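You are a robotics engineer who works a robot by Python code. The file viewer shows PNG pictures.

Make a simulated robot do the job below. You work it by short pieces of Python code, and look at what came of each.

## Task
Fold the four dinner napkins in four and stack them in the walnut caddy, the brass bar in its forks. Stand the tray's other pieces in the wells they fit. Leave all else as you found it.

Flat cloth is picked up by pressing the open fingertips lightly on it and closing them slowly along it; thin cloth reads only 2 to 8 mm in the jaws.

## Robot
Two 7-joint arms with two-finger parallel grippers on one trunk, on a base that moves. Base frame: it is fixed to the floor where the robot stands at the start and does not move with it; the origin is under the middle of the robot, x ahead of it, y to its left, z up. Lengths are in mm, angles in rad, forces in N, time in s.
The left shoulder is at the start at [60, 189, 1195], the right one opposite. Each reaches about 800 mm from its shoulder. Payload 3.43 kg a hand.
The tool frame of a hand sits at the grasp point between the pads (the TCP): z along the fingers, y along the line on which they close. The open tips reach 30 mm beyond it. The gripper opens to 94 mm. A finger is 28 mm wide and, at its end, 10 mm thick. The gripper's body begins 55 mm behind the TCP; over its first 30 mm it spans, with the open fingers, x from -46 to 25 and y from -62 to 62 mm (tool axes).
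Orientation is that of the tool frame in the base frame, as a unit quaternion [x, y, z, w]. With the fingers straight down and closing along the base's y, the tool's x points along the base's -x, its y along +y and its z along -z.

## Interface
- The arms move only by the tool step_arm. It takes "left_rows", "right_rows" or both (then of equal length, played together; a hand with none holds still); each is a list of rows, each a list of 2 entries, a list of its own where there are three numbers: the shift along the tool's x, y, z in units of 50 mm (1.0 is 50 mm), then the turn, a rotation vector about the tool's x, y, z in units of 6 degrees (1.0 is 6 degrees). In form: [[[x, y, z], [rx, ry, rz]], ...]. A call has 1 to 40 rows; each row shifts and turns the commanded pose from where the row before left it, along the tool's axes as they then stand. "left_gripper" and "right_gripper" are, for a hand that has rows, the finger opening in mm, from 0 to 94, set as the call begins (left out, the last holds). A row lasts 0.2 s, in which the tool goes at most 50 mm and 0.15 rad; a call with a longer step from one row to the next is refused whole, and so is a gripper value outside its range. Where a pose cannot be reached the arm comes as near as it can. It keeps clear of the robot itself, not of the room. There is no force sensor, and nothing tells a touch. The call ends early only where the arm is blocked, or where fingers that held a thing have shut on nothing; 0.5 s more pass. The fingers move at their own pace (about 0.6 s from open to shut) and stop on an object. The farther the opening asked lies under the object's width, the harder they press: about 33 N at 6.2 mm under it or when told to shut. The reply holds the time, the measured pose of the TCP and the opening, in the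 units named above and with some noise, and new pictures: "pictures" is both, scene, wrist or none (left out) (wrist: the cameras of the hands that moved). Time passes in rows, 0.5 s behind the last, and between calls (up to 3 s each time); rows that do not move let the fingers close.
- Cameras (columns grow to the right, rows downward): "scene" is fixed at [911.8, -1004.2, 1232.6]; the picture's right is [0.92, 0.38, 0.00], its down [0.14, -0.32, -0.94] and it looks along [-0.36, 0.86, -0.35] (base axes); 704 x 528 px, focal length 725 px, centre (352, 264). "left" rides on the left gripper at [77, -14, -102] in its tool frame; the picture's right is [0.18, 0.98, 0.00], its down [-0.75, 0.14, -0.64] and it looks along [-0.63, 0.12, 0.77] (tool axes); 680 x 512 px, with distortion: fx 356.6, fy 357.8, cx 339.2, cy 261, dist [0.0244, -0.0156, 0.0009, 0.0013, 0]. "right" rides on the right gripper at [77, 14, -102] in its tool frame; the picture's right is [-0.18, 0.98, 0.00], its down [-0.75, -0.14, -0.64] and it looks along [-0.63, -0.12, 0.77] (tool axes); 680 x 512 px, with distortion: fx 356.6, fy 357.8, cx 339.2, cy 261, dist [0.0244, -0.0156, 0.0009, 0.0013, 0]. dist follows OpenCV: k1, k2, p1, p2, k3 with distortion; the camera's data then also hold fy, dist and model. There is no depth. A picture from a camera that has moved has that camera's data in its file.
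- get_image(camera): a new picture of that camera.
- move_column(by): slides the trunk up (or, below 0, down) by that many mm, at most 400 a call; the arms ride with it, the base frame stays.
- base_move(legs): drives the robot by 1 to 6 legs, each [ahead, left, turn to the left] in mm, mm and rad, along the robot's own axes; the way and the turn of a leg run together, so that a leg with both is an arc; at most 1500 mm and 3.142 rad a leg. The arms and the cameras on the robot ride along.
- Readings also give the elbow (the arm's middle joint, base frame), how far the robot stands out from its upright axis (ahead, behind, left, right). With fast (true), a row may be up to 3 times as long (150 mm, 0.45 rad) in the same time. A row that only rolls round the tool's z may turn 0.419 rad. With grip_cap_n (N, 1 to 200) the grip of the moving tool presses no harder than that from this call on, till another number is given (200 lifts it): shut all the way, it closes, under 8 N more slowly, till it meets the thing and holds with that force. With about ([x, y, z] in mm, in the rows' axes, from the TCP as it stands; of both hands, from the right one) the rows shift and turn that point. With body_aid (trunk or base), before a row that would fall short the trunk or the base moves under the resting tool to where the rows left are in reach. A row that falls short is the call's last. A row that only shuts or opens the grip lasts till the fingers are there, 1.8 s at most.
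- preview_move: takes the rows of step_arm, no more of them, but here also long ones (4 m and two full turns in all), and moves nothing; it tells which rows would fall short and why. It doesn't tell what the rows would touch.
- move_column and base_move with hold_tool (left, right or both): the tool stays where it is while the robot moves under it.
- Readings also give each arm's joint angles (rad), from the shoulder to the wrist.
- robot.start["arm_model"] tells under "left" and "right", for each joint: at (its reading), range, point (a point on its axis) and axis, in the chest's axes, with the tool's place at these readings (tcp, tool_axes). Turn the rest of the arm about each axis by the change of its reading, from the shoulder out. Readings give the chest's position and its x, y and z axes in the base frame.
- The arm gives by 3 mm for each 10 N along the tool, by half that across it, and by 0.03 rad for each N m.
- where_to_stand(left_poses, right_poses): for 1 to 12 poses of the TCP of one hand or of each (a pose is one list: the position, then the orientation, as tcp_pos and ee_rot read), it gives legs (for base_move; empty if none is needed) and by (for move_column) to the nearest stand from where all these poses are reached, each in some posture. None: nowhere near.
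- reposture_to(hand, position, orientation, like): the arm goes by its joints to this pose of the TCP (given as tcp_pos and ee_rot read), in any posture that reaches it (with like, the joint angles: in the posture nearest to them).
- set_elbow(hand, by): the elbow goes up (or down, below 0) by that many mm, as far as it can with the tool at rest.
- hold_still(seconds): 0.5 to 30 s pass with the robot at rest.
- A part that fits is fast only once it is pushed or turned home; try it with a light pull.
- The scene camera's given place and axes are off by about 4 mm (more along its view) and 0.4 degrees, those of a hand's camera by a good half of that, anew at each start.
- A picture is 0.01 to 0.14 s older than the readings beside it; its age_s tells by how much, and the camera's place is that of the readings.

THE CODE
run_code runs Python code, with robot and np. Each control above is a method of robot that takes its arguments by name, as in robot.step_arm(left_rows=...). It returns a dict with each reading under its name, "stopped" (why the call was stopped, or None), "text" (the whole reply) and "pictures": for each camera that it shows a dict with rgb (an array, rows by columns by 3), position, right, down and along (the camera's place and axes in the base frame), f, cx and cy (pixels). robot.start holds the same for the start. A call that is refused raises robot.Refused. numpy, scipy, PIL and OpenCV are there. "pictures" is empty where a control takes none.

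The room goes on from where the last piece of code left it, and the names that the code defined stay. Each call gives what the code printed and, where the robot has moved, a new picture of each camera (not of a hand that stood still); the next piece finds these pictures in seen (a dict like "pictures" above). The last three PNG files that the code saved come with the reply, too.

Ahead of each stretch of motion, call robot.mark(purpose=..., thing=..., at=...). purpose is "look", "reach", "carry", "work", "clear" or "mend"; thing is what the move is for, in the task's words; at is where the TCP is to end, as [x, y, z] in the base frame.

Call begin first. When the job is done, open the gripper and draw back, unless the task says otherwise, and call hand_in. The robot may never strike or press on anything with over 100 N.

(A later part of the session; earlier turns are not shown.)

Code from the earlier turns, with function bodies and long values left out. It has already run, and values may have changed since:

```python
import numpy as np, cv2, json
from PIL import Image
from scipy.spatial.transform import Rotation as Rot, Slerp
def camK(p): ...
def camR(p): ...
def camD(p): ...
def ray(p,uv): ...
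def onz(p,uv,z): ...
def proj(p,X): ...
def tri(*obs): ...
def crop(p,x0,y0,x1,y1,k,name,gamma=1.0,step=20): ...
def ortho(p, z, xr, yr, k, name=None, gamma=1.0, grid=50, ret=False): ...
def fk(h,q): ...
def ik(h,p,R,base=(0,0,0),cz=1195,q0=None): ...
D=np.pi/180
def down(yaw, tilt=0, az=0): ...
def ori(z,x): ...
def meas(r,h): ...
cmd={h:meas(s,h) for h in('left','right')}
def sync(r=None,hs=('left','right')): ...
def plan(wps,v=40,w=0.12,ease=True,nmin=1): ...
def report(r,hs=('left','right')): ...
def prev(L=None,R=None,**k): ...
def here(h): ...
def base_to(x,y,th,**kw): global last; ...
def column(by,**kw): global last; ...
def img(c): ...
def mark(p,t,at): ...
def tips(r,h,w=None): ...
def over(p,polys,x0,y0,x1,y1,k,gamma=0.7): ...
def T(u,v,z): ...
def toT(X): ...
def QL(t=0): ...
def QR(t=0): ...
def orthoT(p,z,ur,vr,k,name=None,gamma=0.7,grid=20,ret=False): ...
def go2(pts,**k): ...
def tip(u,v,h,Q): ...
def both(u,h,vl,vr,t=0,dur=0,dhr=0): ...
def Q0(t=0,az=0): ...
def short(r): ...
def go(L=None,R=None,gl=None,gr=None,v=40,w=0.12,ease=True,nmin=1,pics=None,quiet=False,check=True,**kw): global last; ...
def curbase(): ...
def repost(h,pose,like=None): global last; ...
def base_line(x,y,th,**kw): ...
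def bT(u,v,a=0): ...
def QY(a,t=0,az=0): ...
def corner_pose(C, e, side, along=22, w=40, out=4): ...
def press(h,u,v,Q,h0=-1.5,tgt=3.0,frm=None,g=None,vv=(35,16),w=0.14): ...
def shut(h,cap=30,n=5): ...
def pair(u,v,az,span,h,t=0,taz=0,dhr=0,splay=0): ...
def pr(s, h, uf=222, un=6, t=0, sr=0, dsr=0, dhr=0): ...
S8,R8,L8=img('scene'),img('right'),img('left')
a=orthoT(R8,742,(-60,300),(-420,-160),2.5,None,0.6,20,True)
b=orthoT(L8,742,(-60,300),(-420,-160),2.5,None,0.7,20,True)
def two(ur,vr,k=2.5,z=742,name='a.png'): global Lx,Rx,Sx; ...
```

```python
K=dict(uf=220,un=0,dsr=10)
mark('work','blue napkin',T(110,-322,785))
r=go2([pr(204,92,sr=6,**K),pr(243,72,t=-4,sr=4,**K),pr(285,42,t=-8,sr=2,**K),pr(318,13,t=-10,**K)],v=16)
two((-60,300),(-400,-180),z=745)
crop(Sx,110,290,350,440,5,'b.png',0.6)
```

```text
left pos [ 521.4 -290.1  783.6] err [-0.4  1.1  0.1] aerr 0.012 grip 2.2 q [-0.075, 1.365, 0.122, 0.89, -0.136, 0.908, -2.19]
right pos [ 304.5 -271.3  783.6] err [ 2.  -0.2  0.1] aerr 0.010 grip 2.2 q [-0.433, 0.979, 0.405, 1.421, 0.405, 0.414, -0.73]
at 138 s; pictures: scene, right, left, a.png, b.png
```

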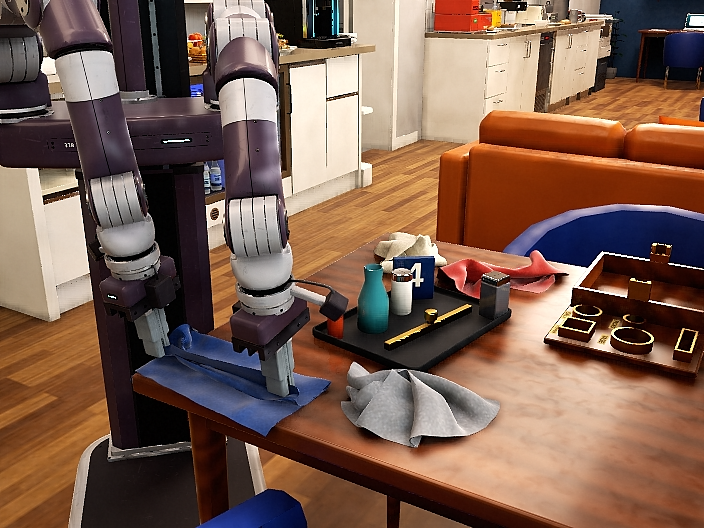

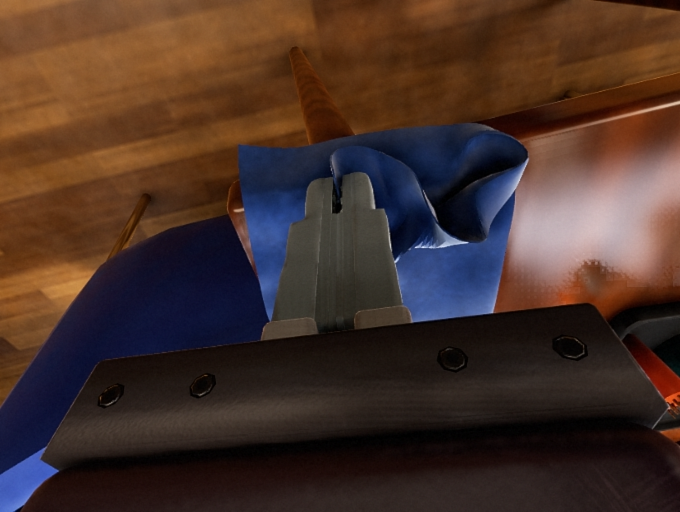

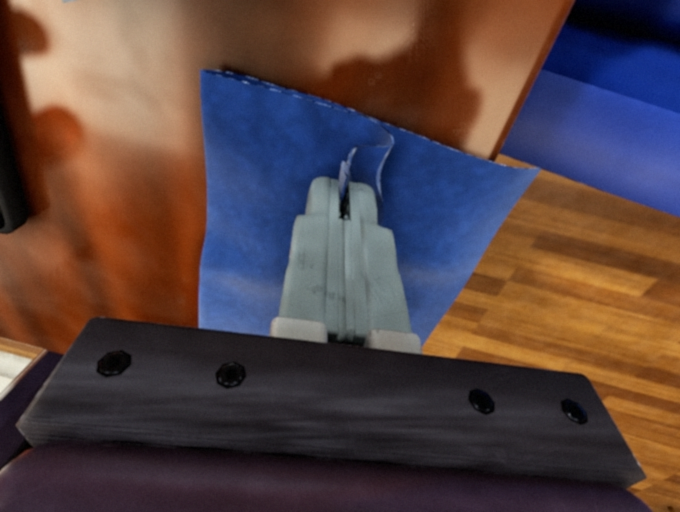

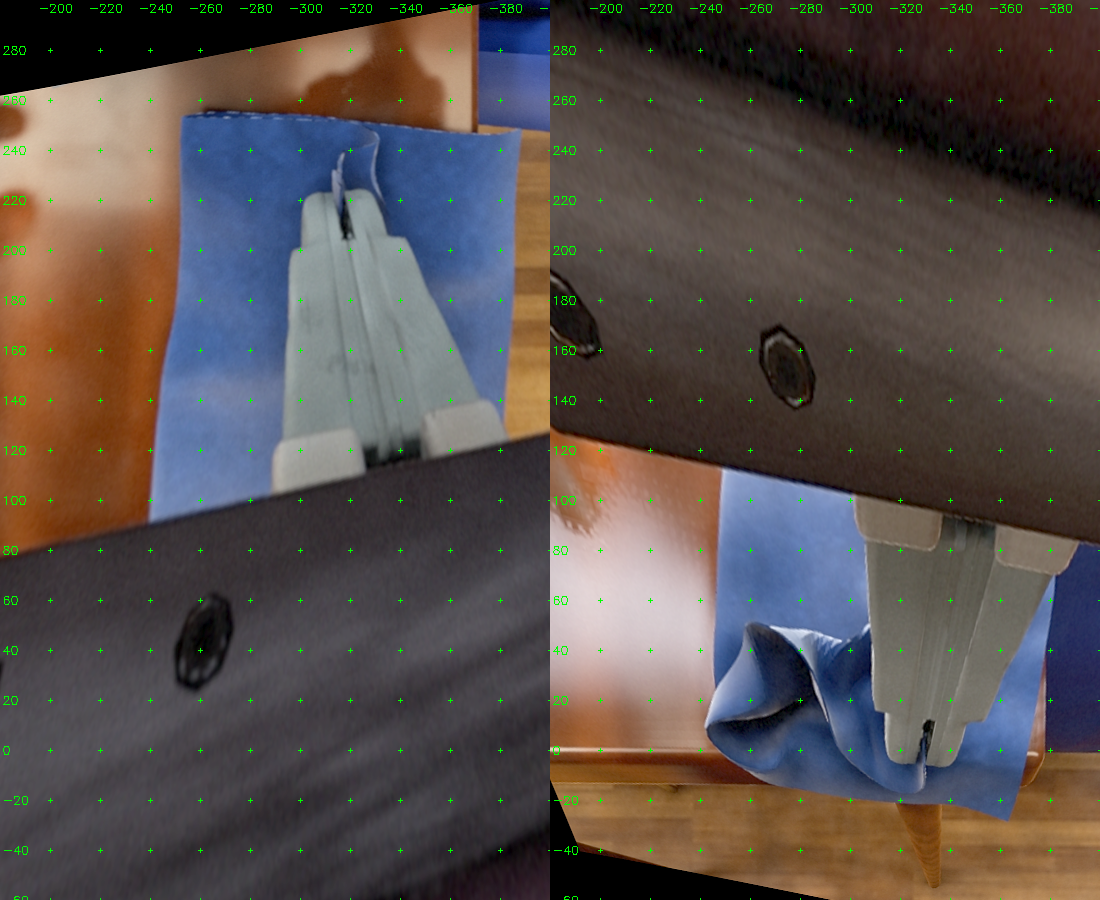

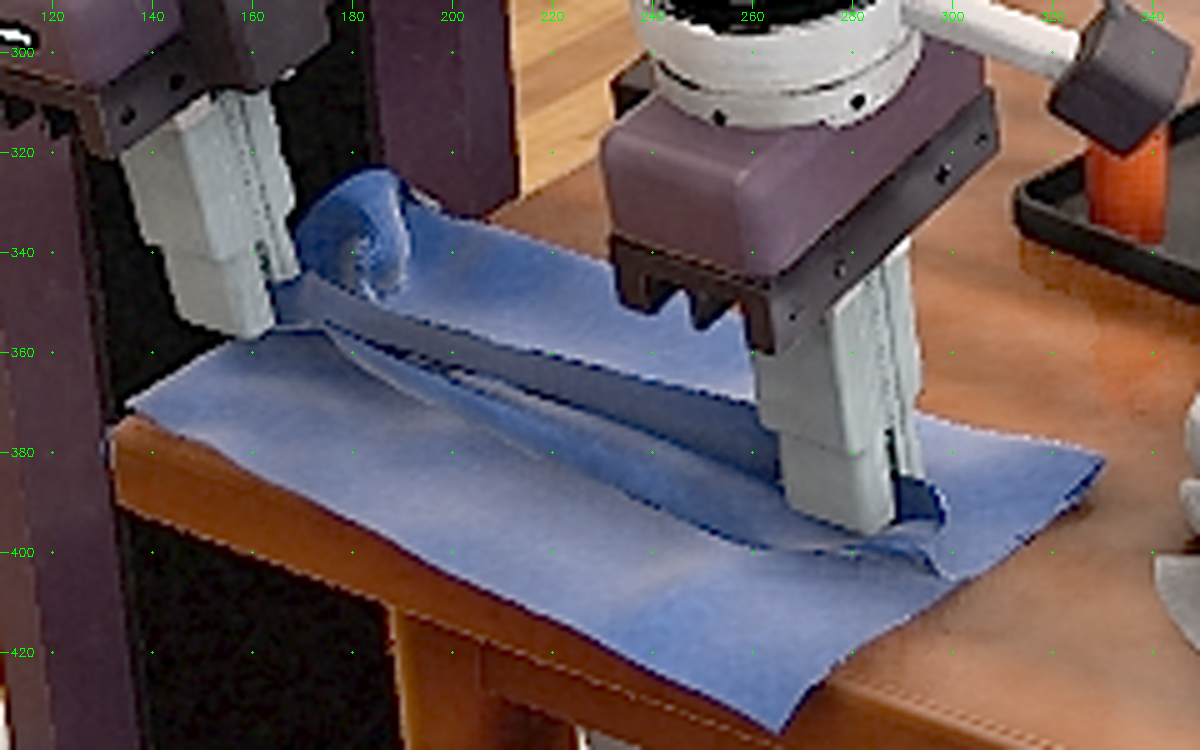

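```python
r=go2([pr(352,14,t=-8,uf=220,un=-2,dsr=-7)],v=12)
two((-60,300),(-420,-200),z=745)
crop(Sx,110,290,350,440,5,'b.png',0.6)
```

```text
left pos [ 515.6 -320.8  784.5] err [-1.7  3.1 -0.2] aerr 0.010 grip 2.2 q [-0.108, 1.499, -0.044, 0.841, -0.103, 0.958, -2.187]
right pos [ 299.9 -287.4  785.5] err [ 1.6 -0.8  0.8] aerr 0.009 grip 2.2 q [-0.408, 0.979, 0.396, 1.424, 0.34, 0.403, -0.695]
at 139 s; pictures: scene, right, left, a.png, b.png
```

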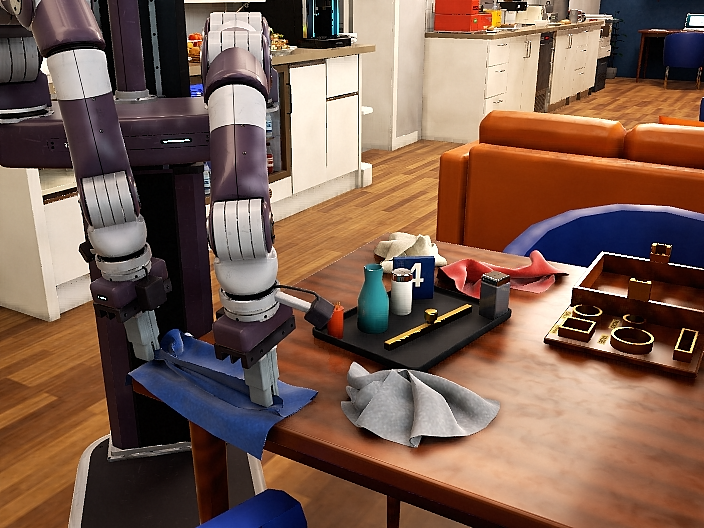

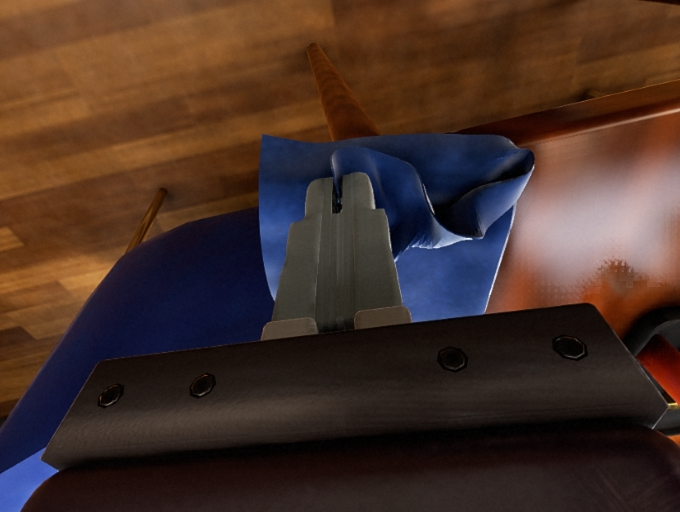

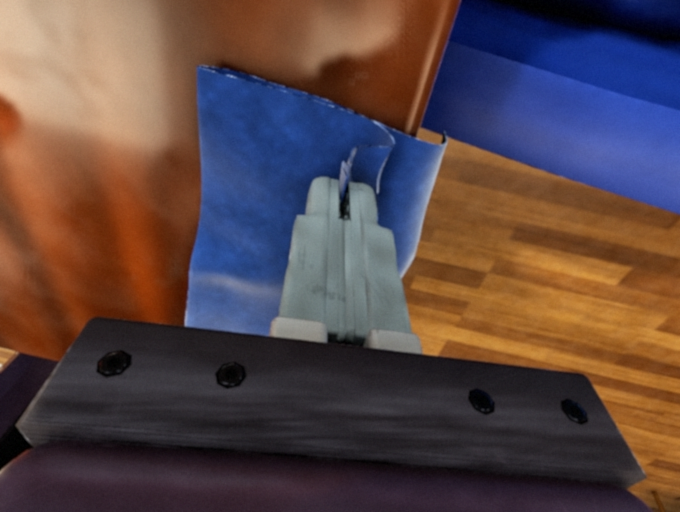

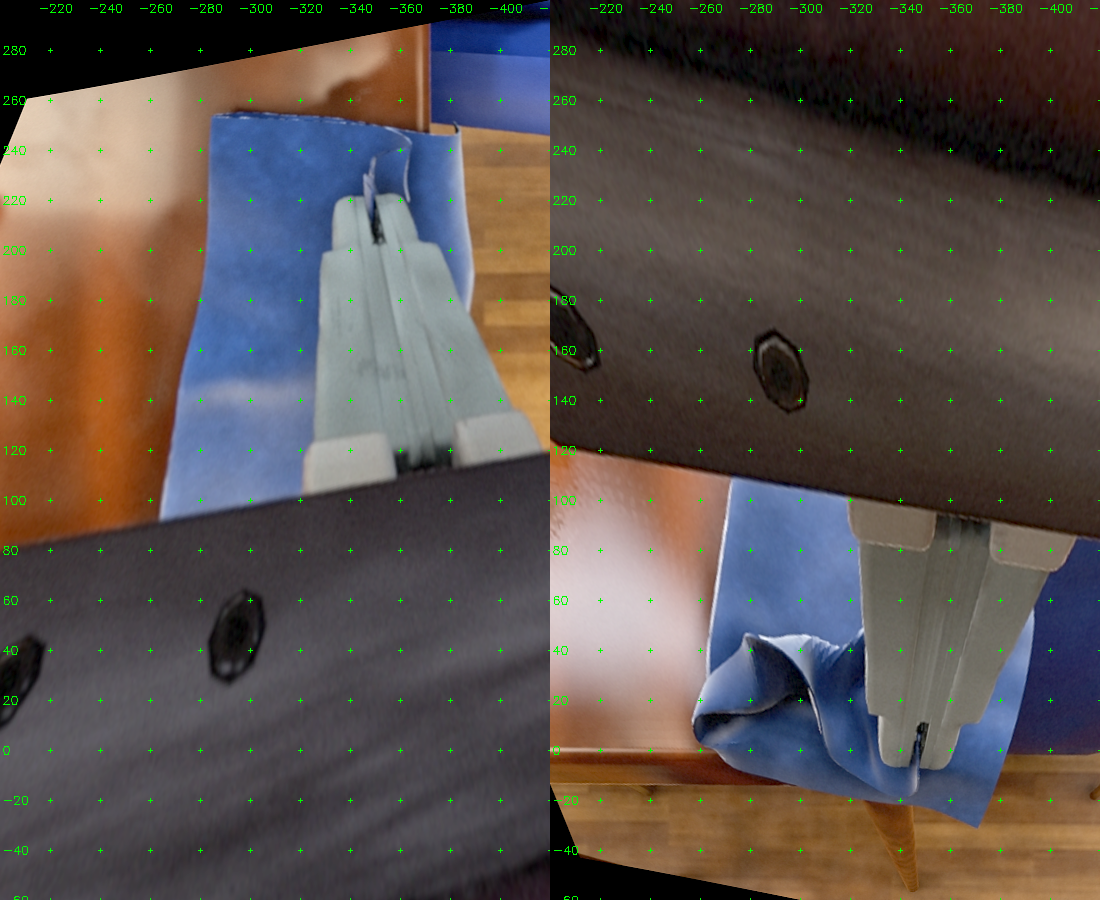

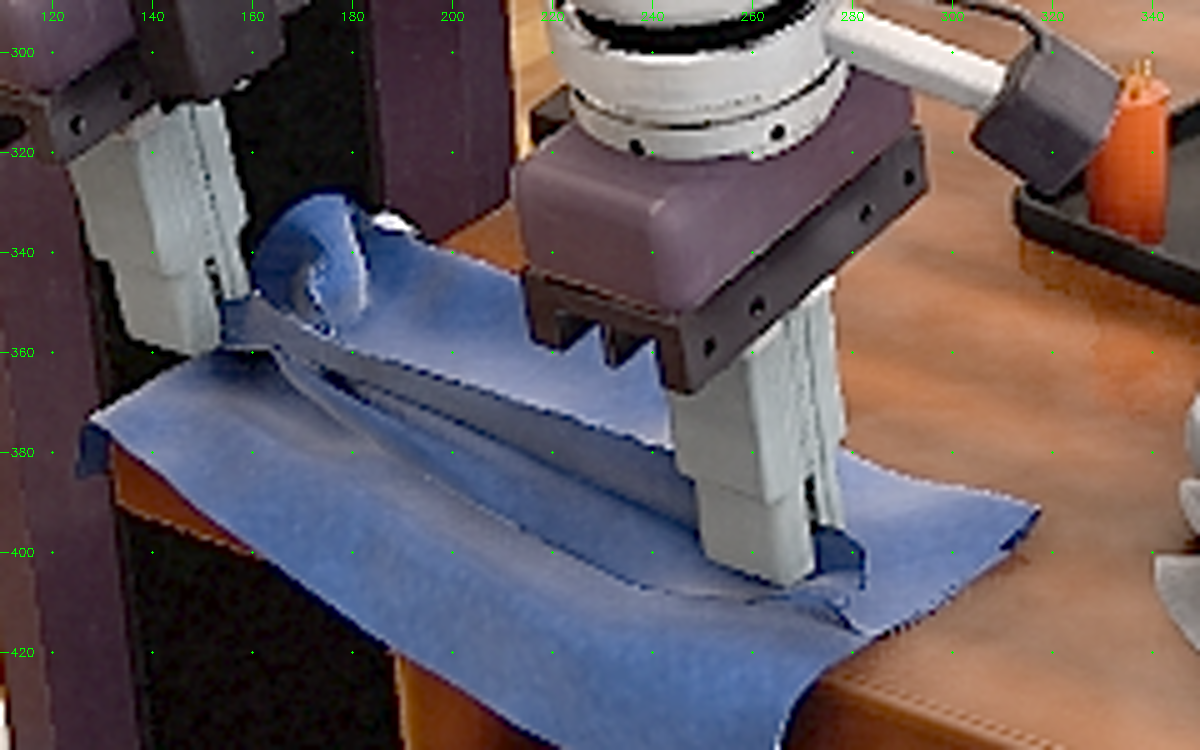

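```python
K=dict(uf=216,un=4,dsr=10)
mark('mend','blue napkin',T(110,-200,890))
r=go2([pr(335,55,t=-5,sr=8,**K),pr(275,105,sr=18,**K),pr(198,122,sr=24,**K)],v=18)
two((-60,300),(-400,-140))
crop(Sx,110,220,370,440,4,'b.png',0.6)
```

```text
Traceback (most recent call last):
  File "code55", line 4, in <module>
    r=go2([pr(335,55,t=-5,sr=8,**K),pr(275,105,sr=18,**K),pr(198,122,sr=24,**K)],v=18)
  File "code19", line 3, in go2
    def go2(pts,**k): return go(L=[a for a,b in pts],R=[b for a,b in pts],**k)
                             ~~^^^^^^^^^^^^^^^^^^^^^^^^^^^^^^^^^^^^^^^^^^^^^^^
  File "code29", line 11, in go
    if sh: raise RuntimeError('preview (not moved, %d rows): '%N+str(sh))
           ^^^^^^^^^^^^^^^^^^^^^^^^^^^^^^^^^^^^^^^^^^^^^^^^^^^^^^^^^^^^^^
RuntimeError: preview (not moved, 13 rows): ['right hand would fall short: row 11, 12 (row 11: joint 3, 6 at its end (1 is at the shoulder); short by 18.0 mm and 0.035 rad; no clear posture reaches the last pose from here; it does with the base 0.0 mm ahead and 100.0 to the left; it does with the tool turned by [0.279, -0.419, -0.157] rad about the base axes; with body_aid the robot looks for a place from which the rows are in reach)']
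at 139 s; pictures: scene
```

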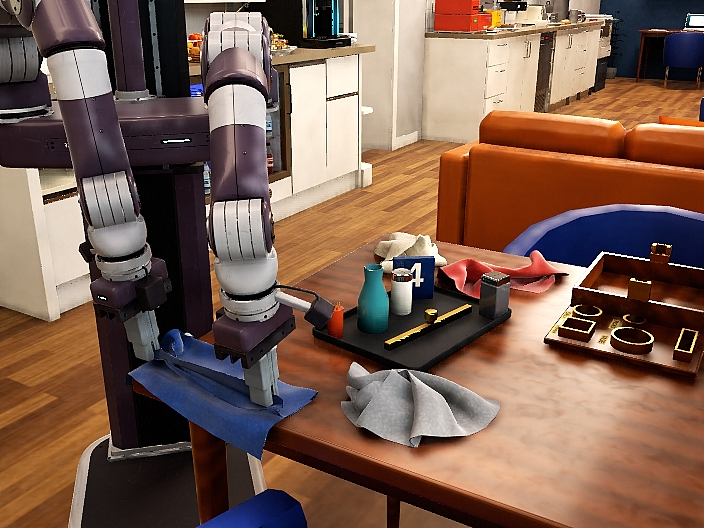

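```python
r=go2([pr(335,55,t=-5,sr=6,**K),pr(275,105,sr=10,**K),pr(198,122,sr=13,**K)],v=18)
two((-60,300),(-400,-140))
crop(Sx,110,220,370,440,4,'b.png',0.6)
```

```text
left pos [ 534.1 -166.1  893. ] err [-0.8  0.5  0. ] aerr 0.007 grip 2.2 q [0.168, 0.757, 0.216, 1.686, 0.005, 0.482, -2.529]
right pos [ 331.  -146.9  892.1] err [ 0.8  1.6 -0.1] aerr 0.007 grip 1.9 q [-0.824, 0.808, 0.269, 1.492, 0.009, 0.791, 0.024]
at 142 s; pictures: scene, right, left, a.png, b.png
```

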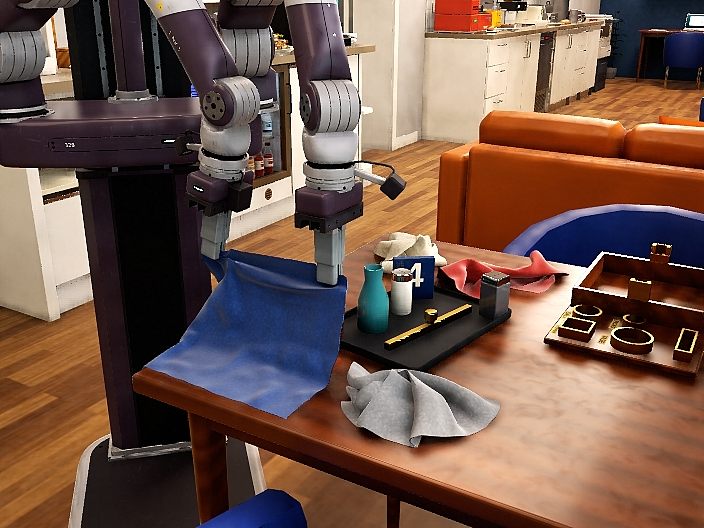

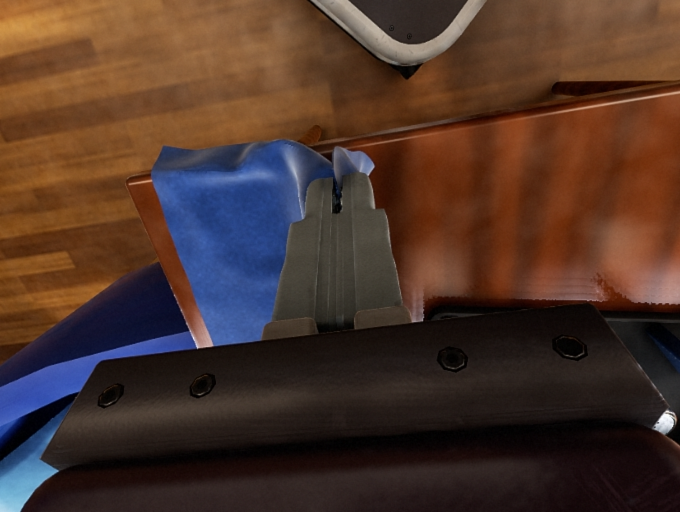

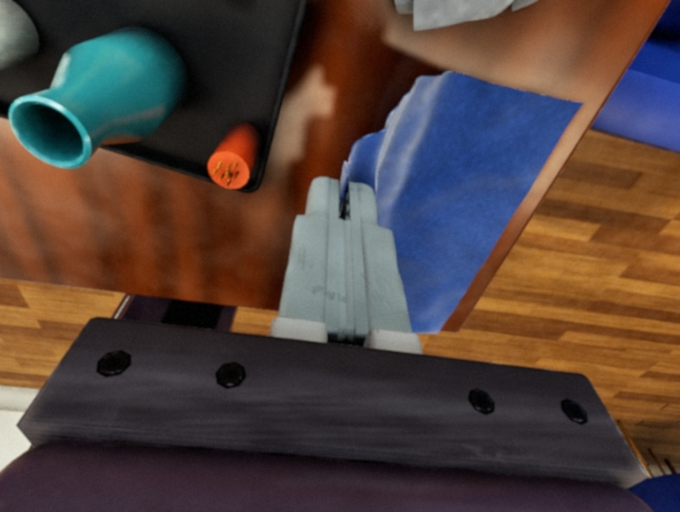

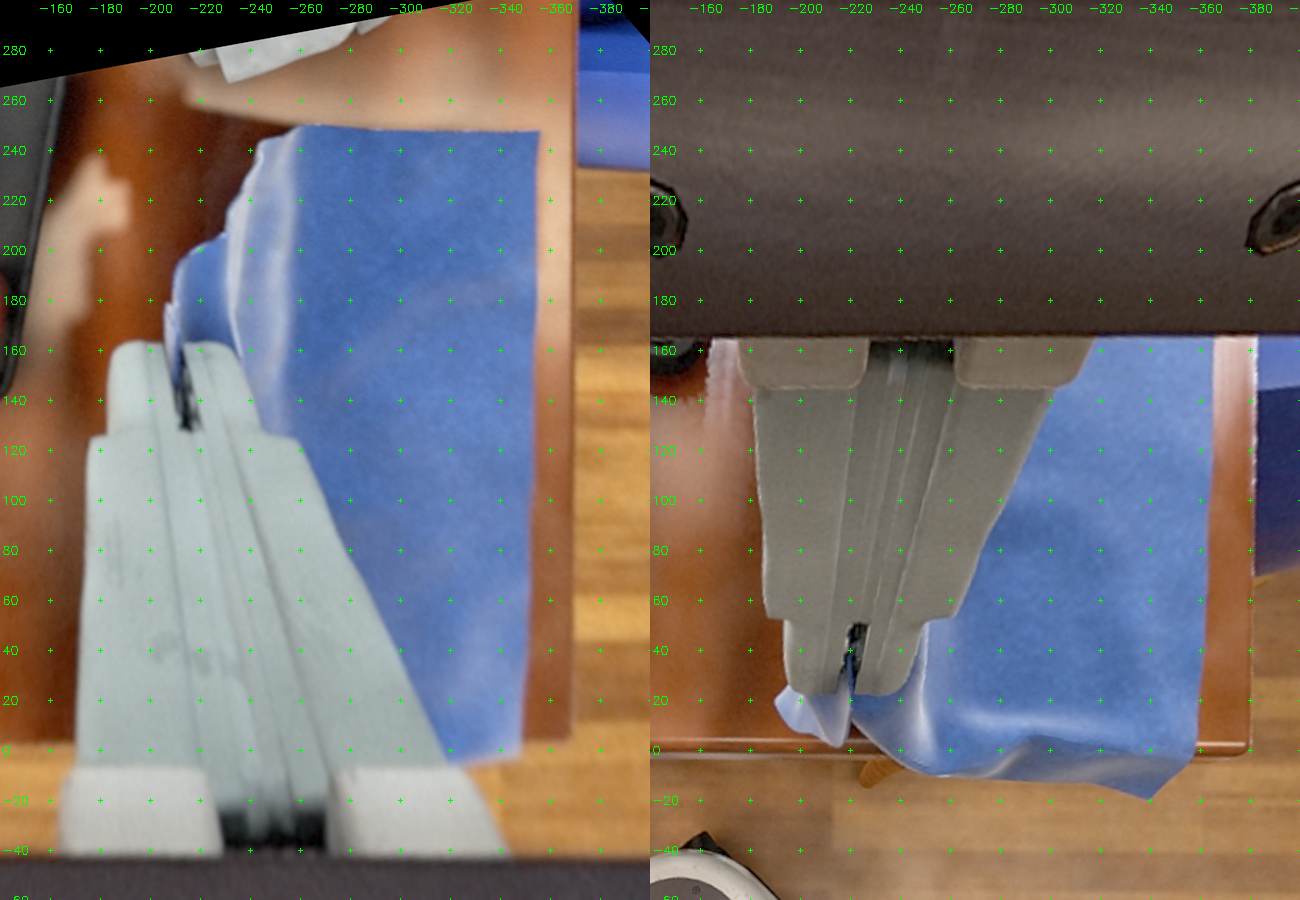

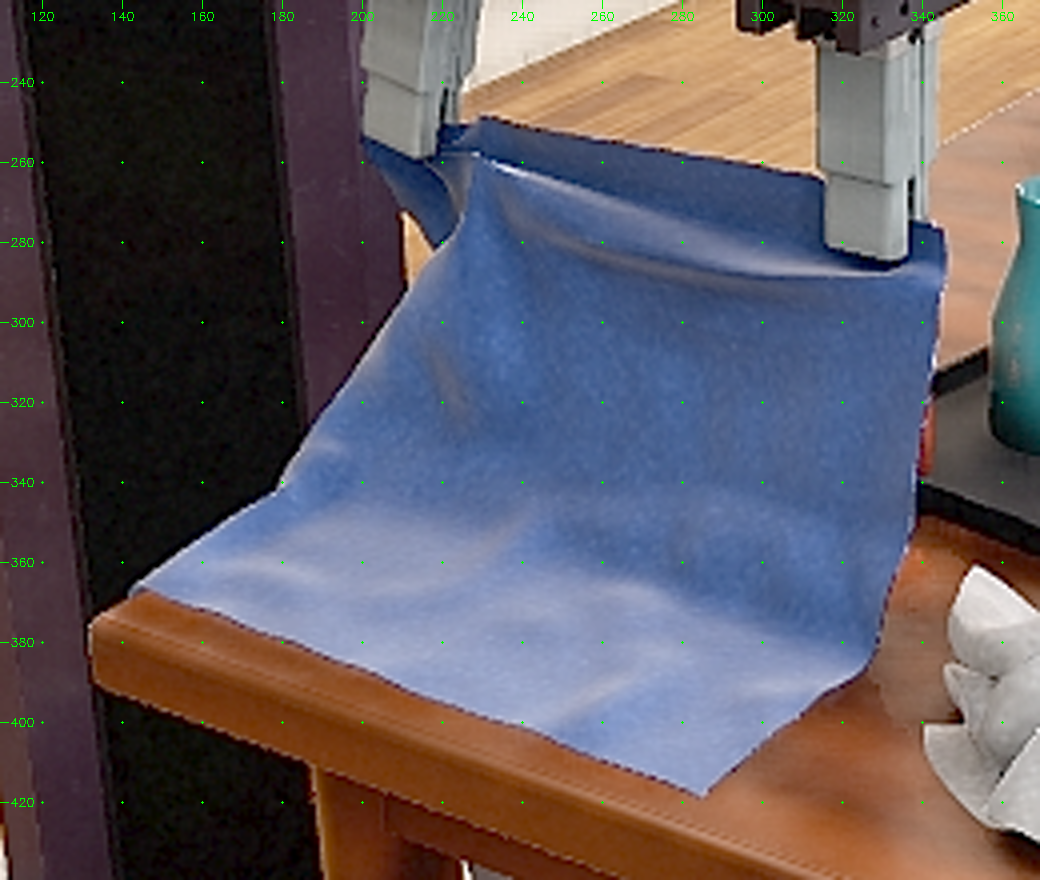

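```python
K=dict(uf=232,un=21,dsr=5)
mark('work','blue napkin',T(126,-280,840))
r=go2([pr(196,112,sr=12,**K),pr(205,97,t=-3,sr=12,**K),pr(245,88,t=-8,sr=12,**K),pr(275,68,t=-10,sr=10,**K)],v=15)
two((-60,300),(-400,-180),z=743)
crop(Sx,110,260,370,440,4,'b.png',0.6)
```

```text
left pos [ 539.5 -249.7  838.8] err [-0.1  0.6  0.3] aerr 0.004 grip 2.2 q [-0.003, 1.15, 0.093, 1.216, -0.164, 0.81, -2.229]
right pos [ 335.  -226.2  837.6] err [-0.   0.8 -0.5] aerr 0.005 grip 2.2 q [-0.578, 0.977, 0.279, 1.346, 0.188, 0.754, -0.38]
at 145 s; pictures: scene, right, left, a.png, b.png
```

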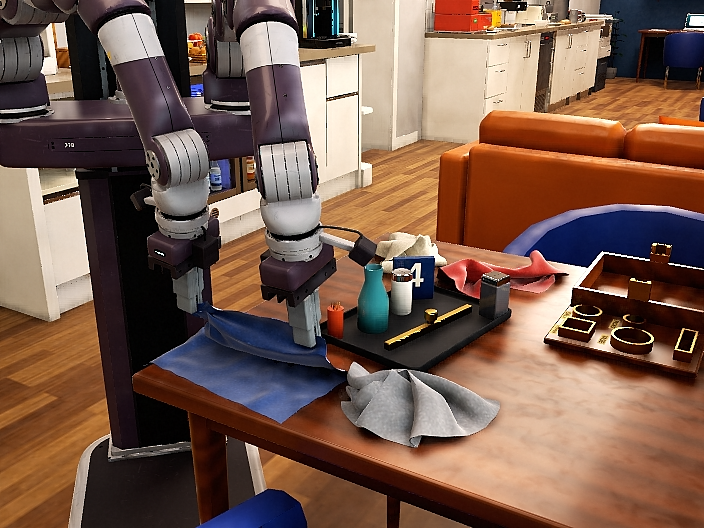

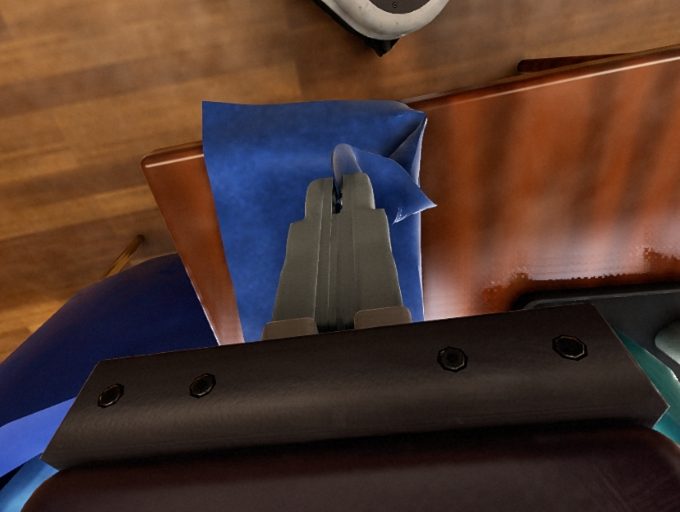

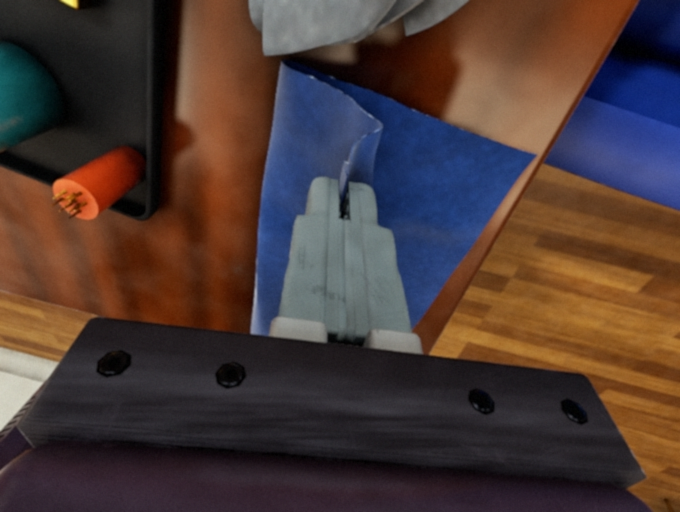

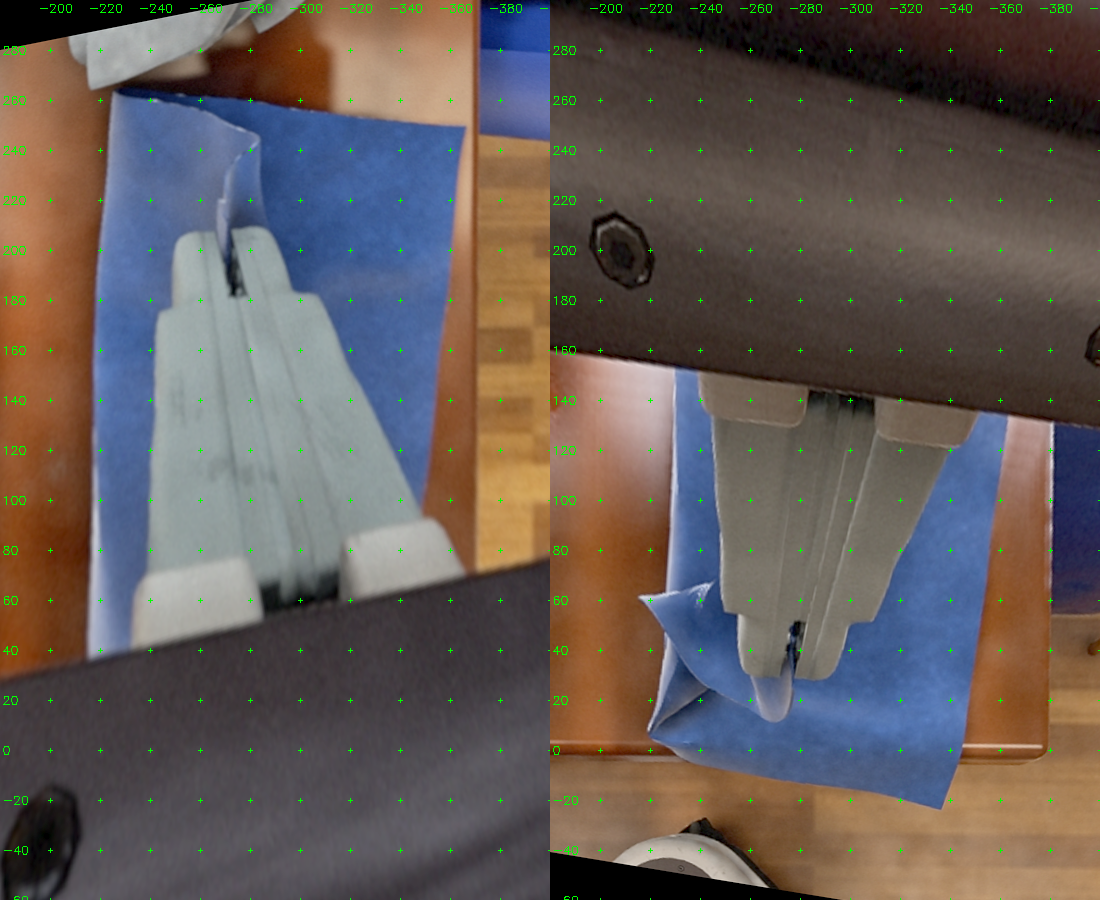

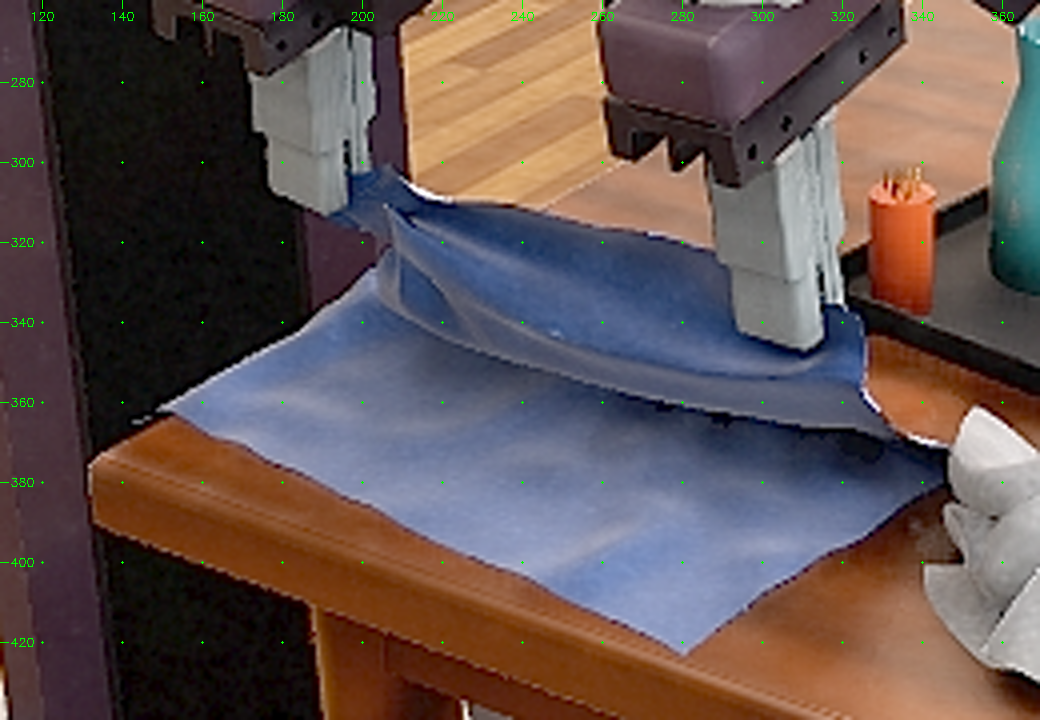

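```python
K=dict(uf=228,un=12,dsr=-8)
r=go2([pr(308,45,t=-10,sr=8,**K),pr(328,22,t=-10,sr=6,**K)],v=14,quiet=True)
mark('clear','blue napkin',T(110,-330,890))
r=go(L=here('left'),R=here('right'),gl=26,gr=26,nmin=2,ease=False,quiet=True)
r=go2([pr(342,50,t=-6,sr=4,**K),pr(320,125,uf=215,un=15,dsr=-15)],v=28)
two((-60,300),(-400,-180),z=745)
crop(Sx,110,290,370,440,5,'b.png',0.6)
```

```text
left pos [ 518.1 -287.6  896.2] err [ 0.8 -0.2  0.2] aerr 0.003 grip 26.3 q [-0.035, 0.986, 0.091, 1.33, -0.002, 0.731, -2.318]
right pos [ 321.  -245.4  894.9] err [-0.2 -0.2 -1.1] aerr 0.005 grip 26.3 q [-0.585, 0.674, 0.363, 1.609, 0.007, 0.494, -0.209]
at 149 s; pictures: scene, right, left, a.png, b.png
```

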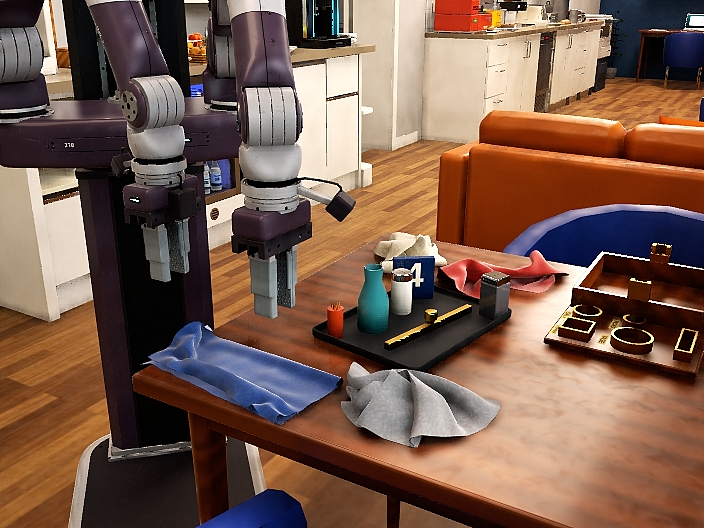

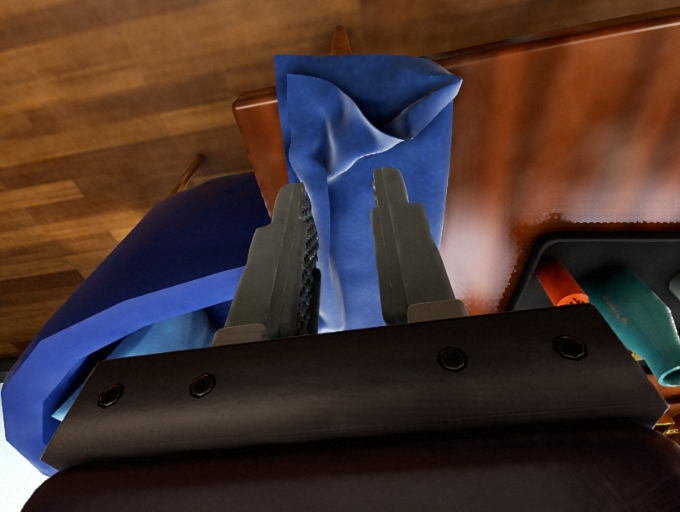

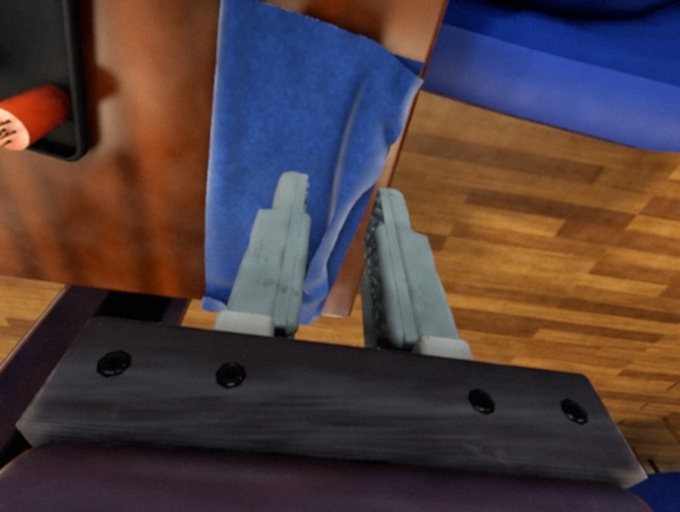

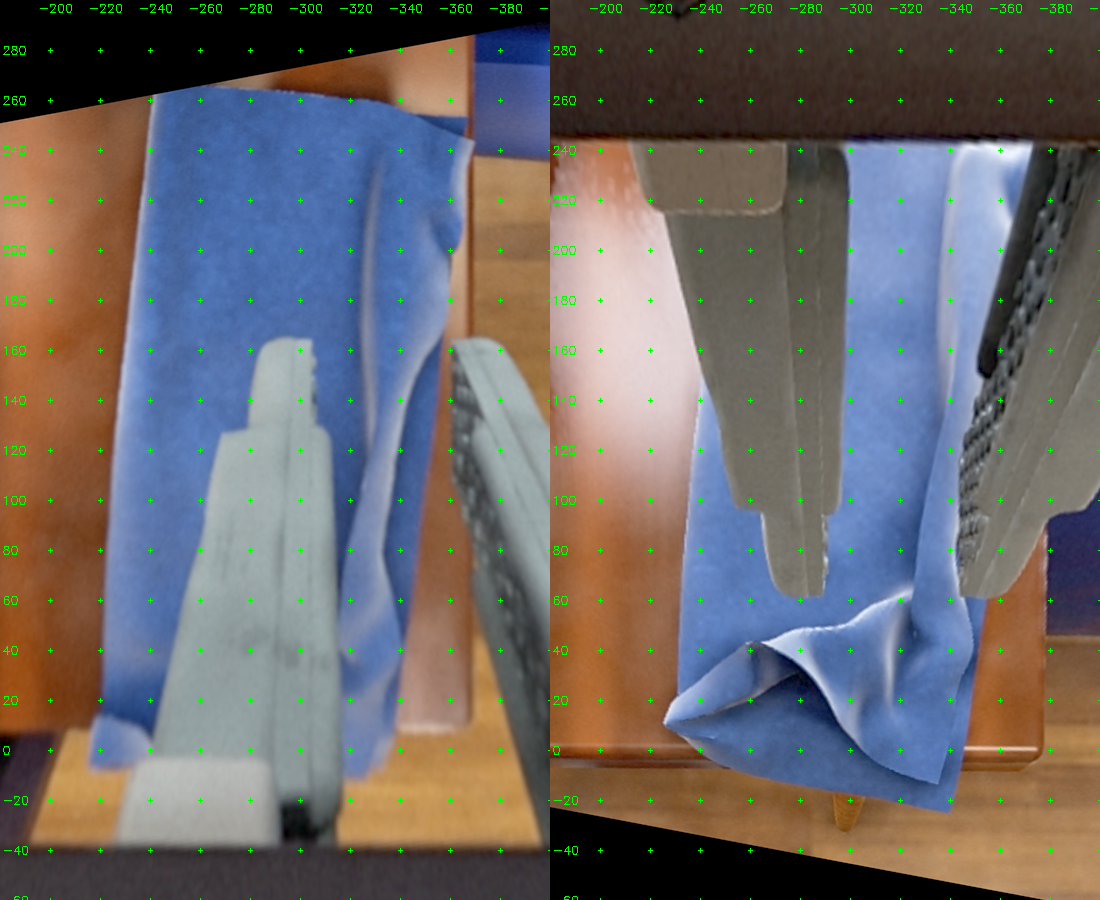

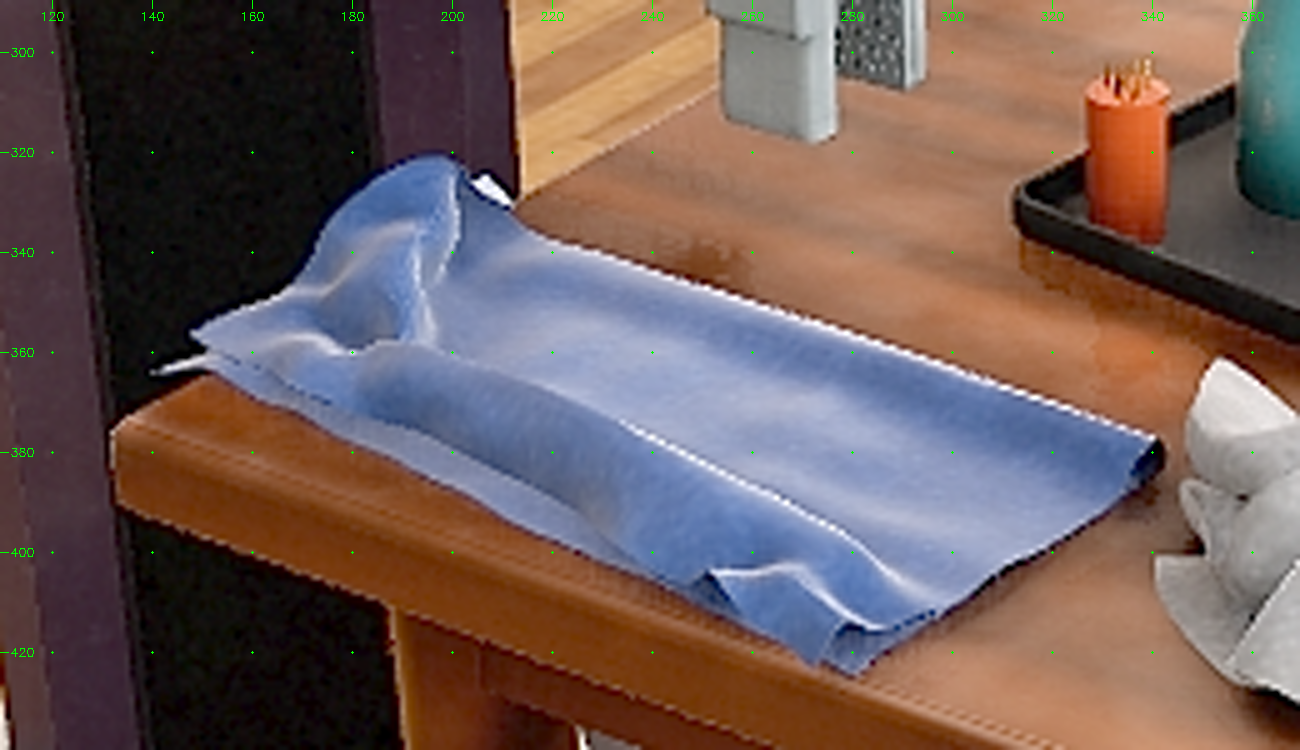

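```python
b=bT(-420,-70,-35)
for p in [tip(-90,-328,-15,QR(90)),tip(-5,-328,0,QR(90))]: print(ik('right',*p,b,1147,q0=[0,1.4,.5,1.5,0,-1.5,-1.5]))
print(ik('left',*tip(100,-260,0,QL()),b,1147),ik('left',*tip(0,-230,0,QL()),b,1147))
mark('reach','blue napkin',tip(100,-262,1,QL())[0])
base_to(*b)
print(toT(cmd['left'][0]),toT(cmd['right'][0]))
r=go(L=[tip(110,-262,85,QY(-100))],gl=40,w=0.14)
```

```text
(0.0, [-0.19, 1.74, 0.59, 1.24, -0.46, -1.95, -1.75])
(0.0, [-0.33, 1.69, 0.46, 1.2, -0.29, -1.77, -1.63])
(0.0, [-0.1, 1.19, 0.28, 1.13, -0.0, 0.55, -0.86]) (0.0, [-0.21, 0.93, 0.51, 1.47, 0.0, 0.24, -0.75])
base [-78.5, 46.2, -0.751] None
[ 135.7 -246.2  895.9] [ -64.  -266.9  894.8]
left pos [ 420.6 -215.   856.4] err [-0.6  0.6  0.4] aerr 0.004 grip 40.3 q [-0.093, 1.025, 0.148, 1.328, 0.0, 0.637, -1.044]
at 153 s; pictures: scene, right, left
```

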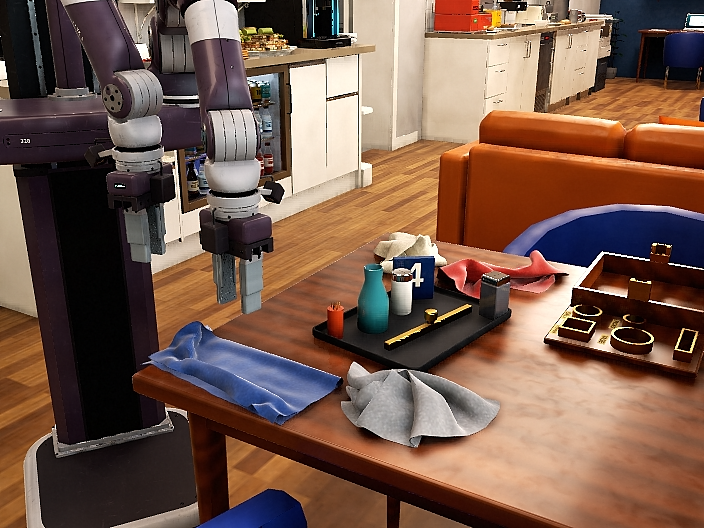

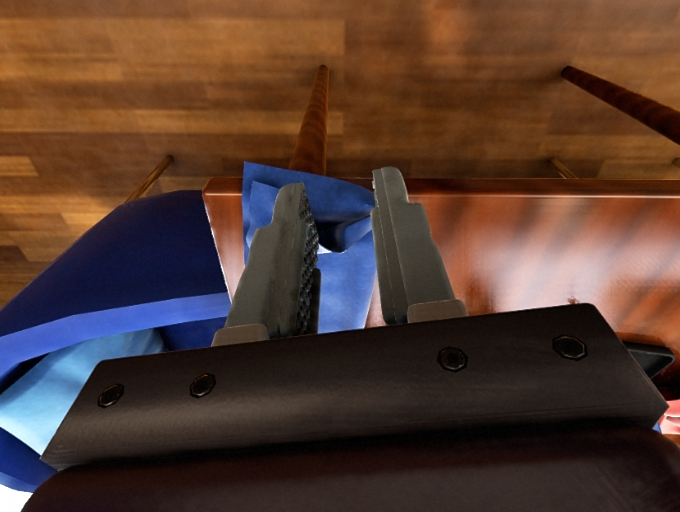

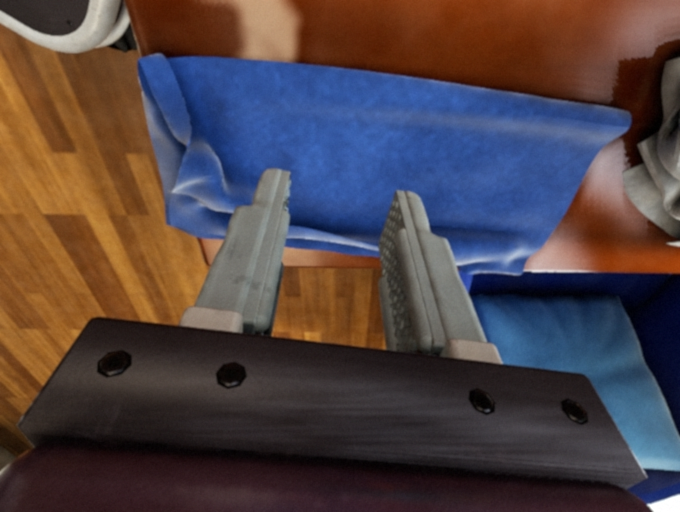

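```python
mark('work','blue napkin',tip(85,-264,1,QY(-90))[0])
r=go(L=[tip(100,-266,25,QY(-95)),tip(100,-266,0.8,QY(-95))],v=[30,14])
r=go(L=[tip(85,-264,0.8,QY(-90))],v=8)
mark('reach','blue napkin',tip(-60,-328,-8,QR(86))[0])
r=go(R=here('right'),gr=64,quiet=True)
repost('right',tip(-62,-328,-6,QR(86)),like=[-0.22,1.7,0.55,1.24,-0.4,-1.85,-1.7])
Sx,Rx=img('scene'),img('right')
crop(Sx,60,280,300,430,5,'b.png',0.6)
```

```text
left pos [ 410.2 -217.9  773.1] err [-0.5  0.3  1.3] aerr 0.006 grip 40.3 q [-0.112, 1.223, 0.182, 1.199, 0.0, 0.532, -0.941]
left pos [ 396.2 -214.5  772.9] err [ 0.1 -0.4  1.1] aerr 0.009 grip 40.3 q [-0.133, 1.183, 0.209, 1.255, -0.01, 0.485, -0.827]
right pos [ 249.1 -287.1  752.3] err [ 37.  -33.7  15.2] aerr 1.155 grip 64.0 q [-0.337, 0.977, 0.569, 1.475, -0.346, -0.293, -1.091]
STOPPED: stopped (right hand): the arm was blocked; the commanded pose is now the measured one
at 158 s; pictures: scene, right, left, b.png
```

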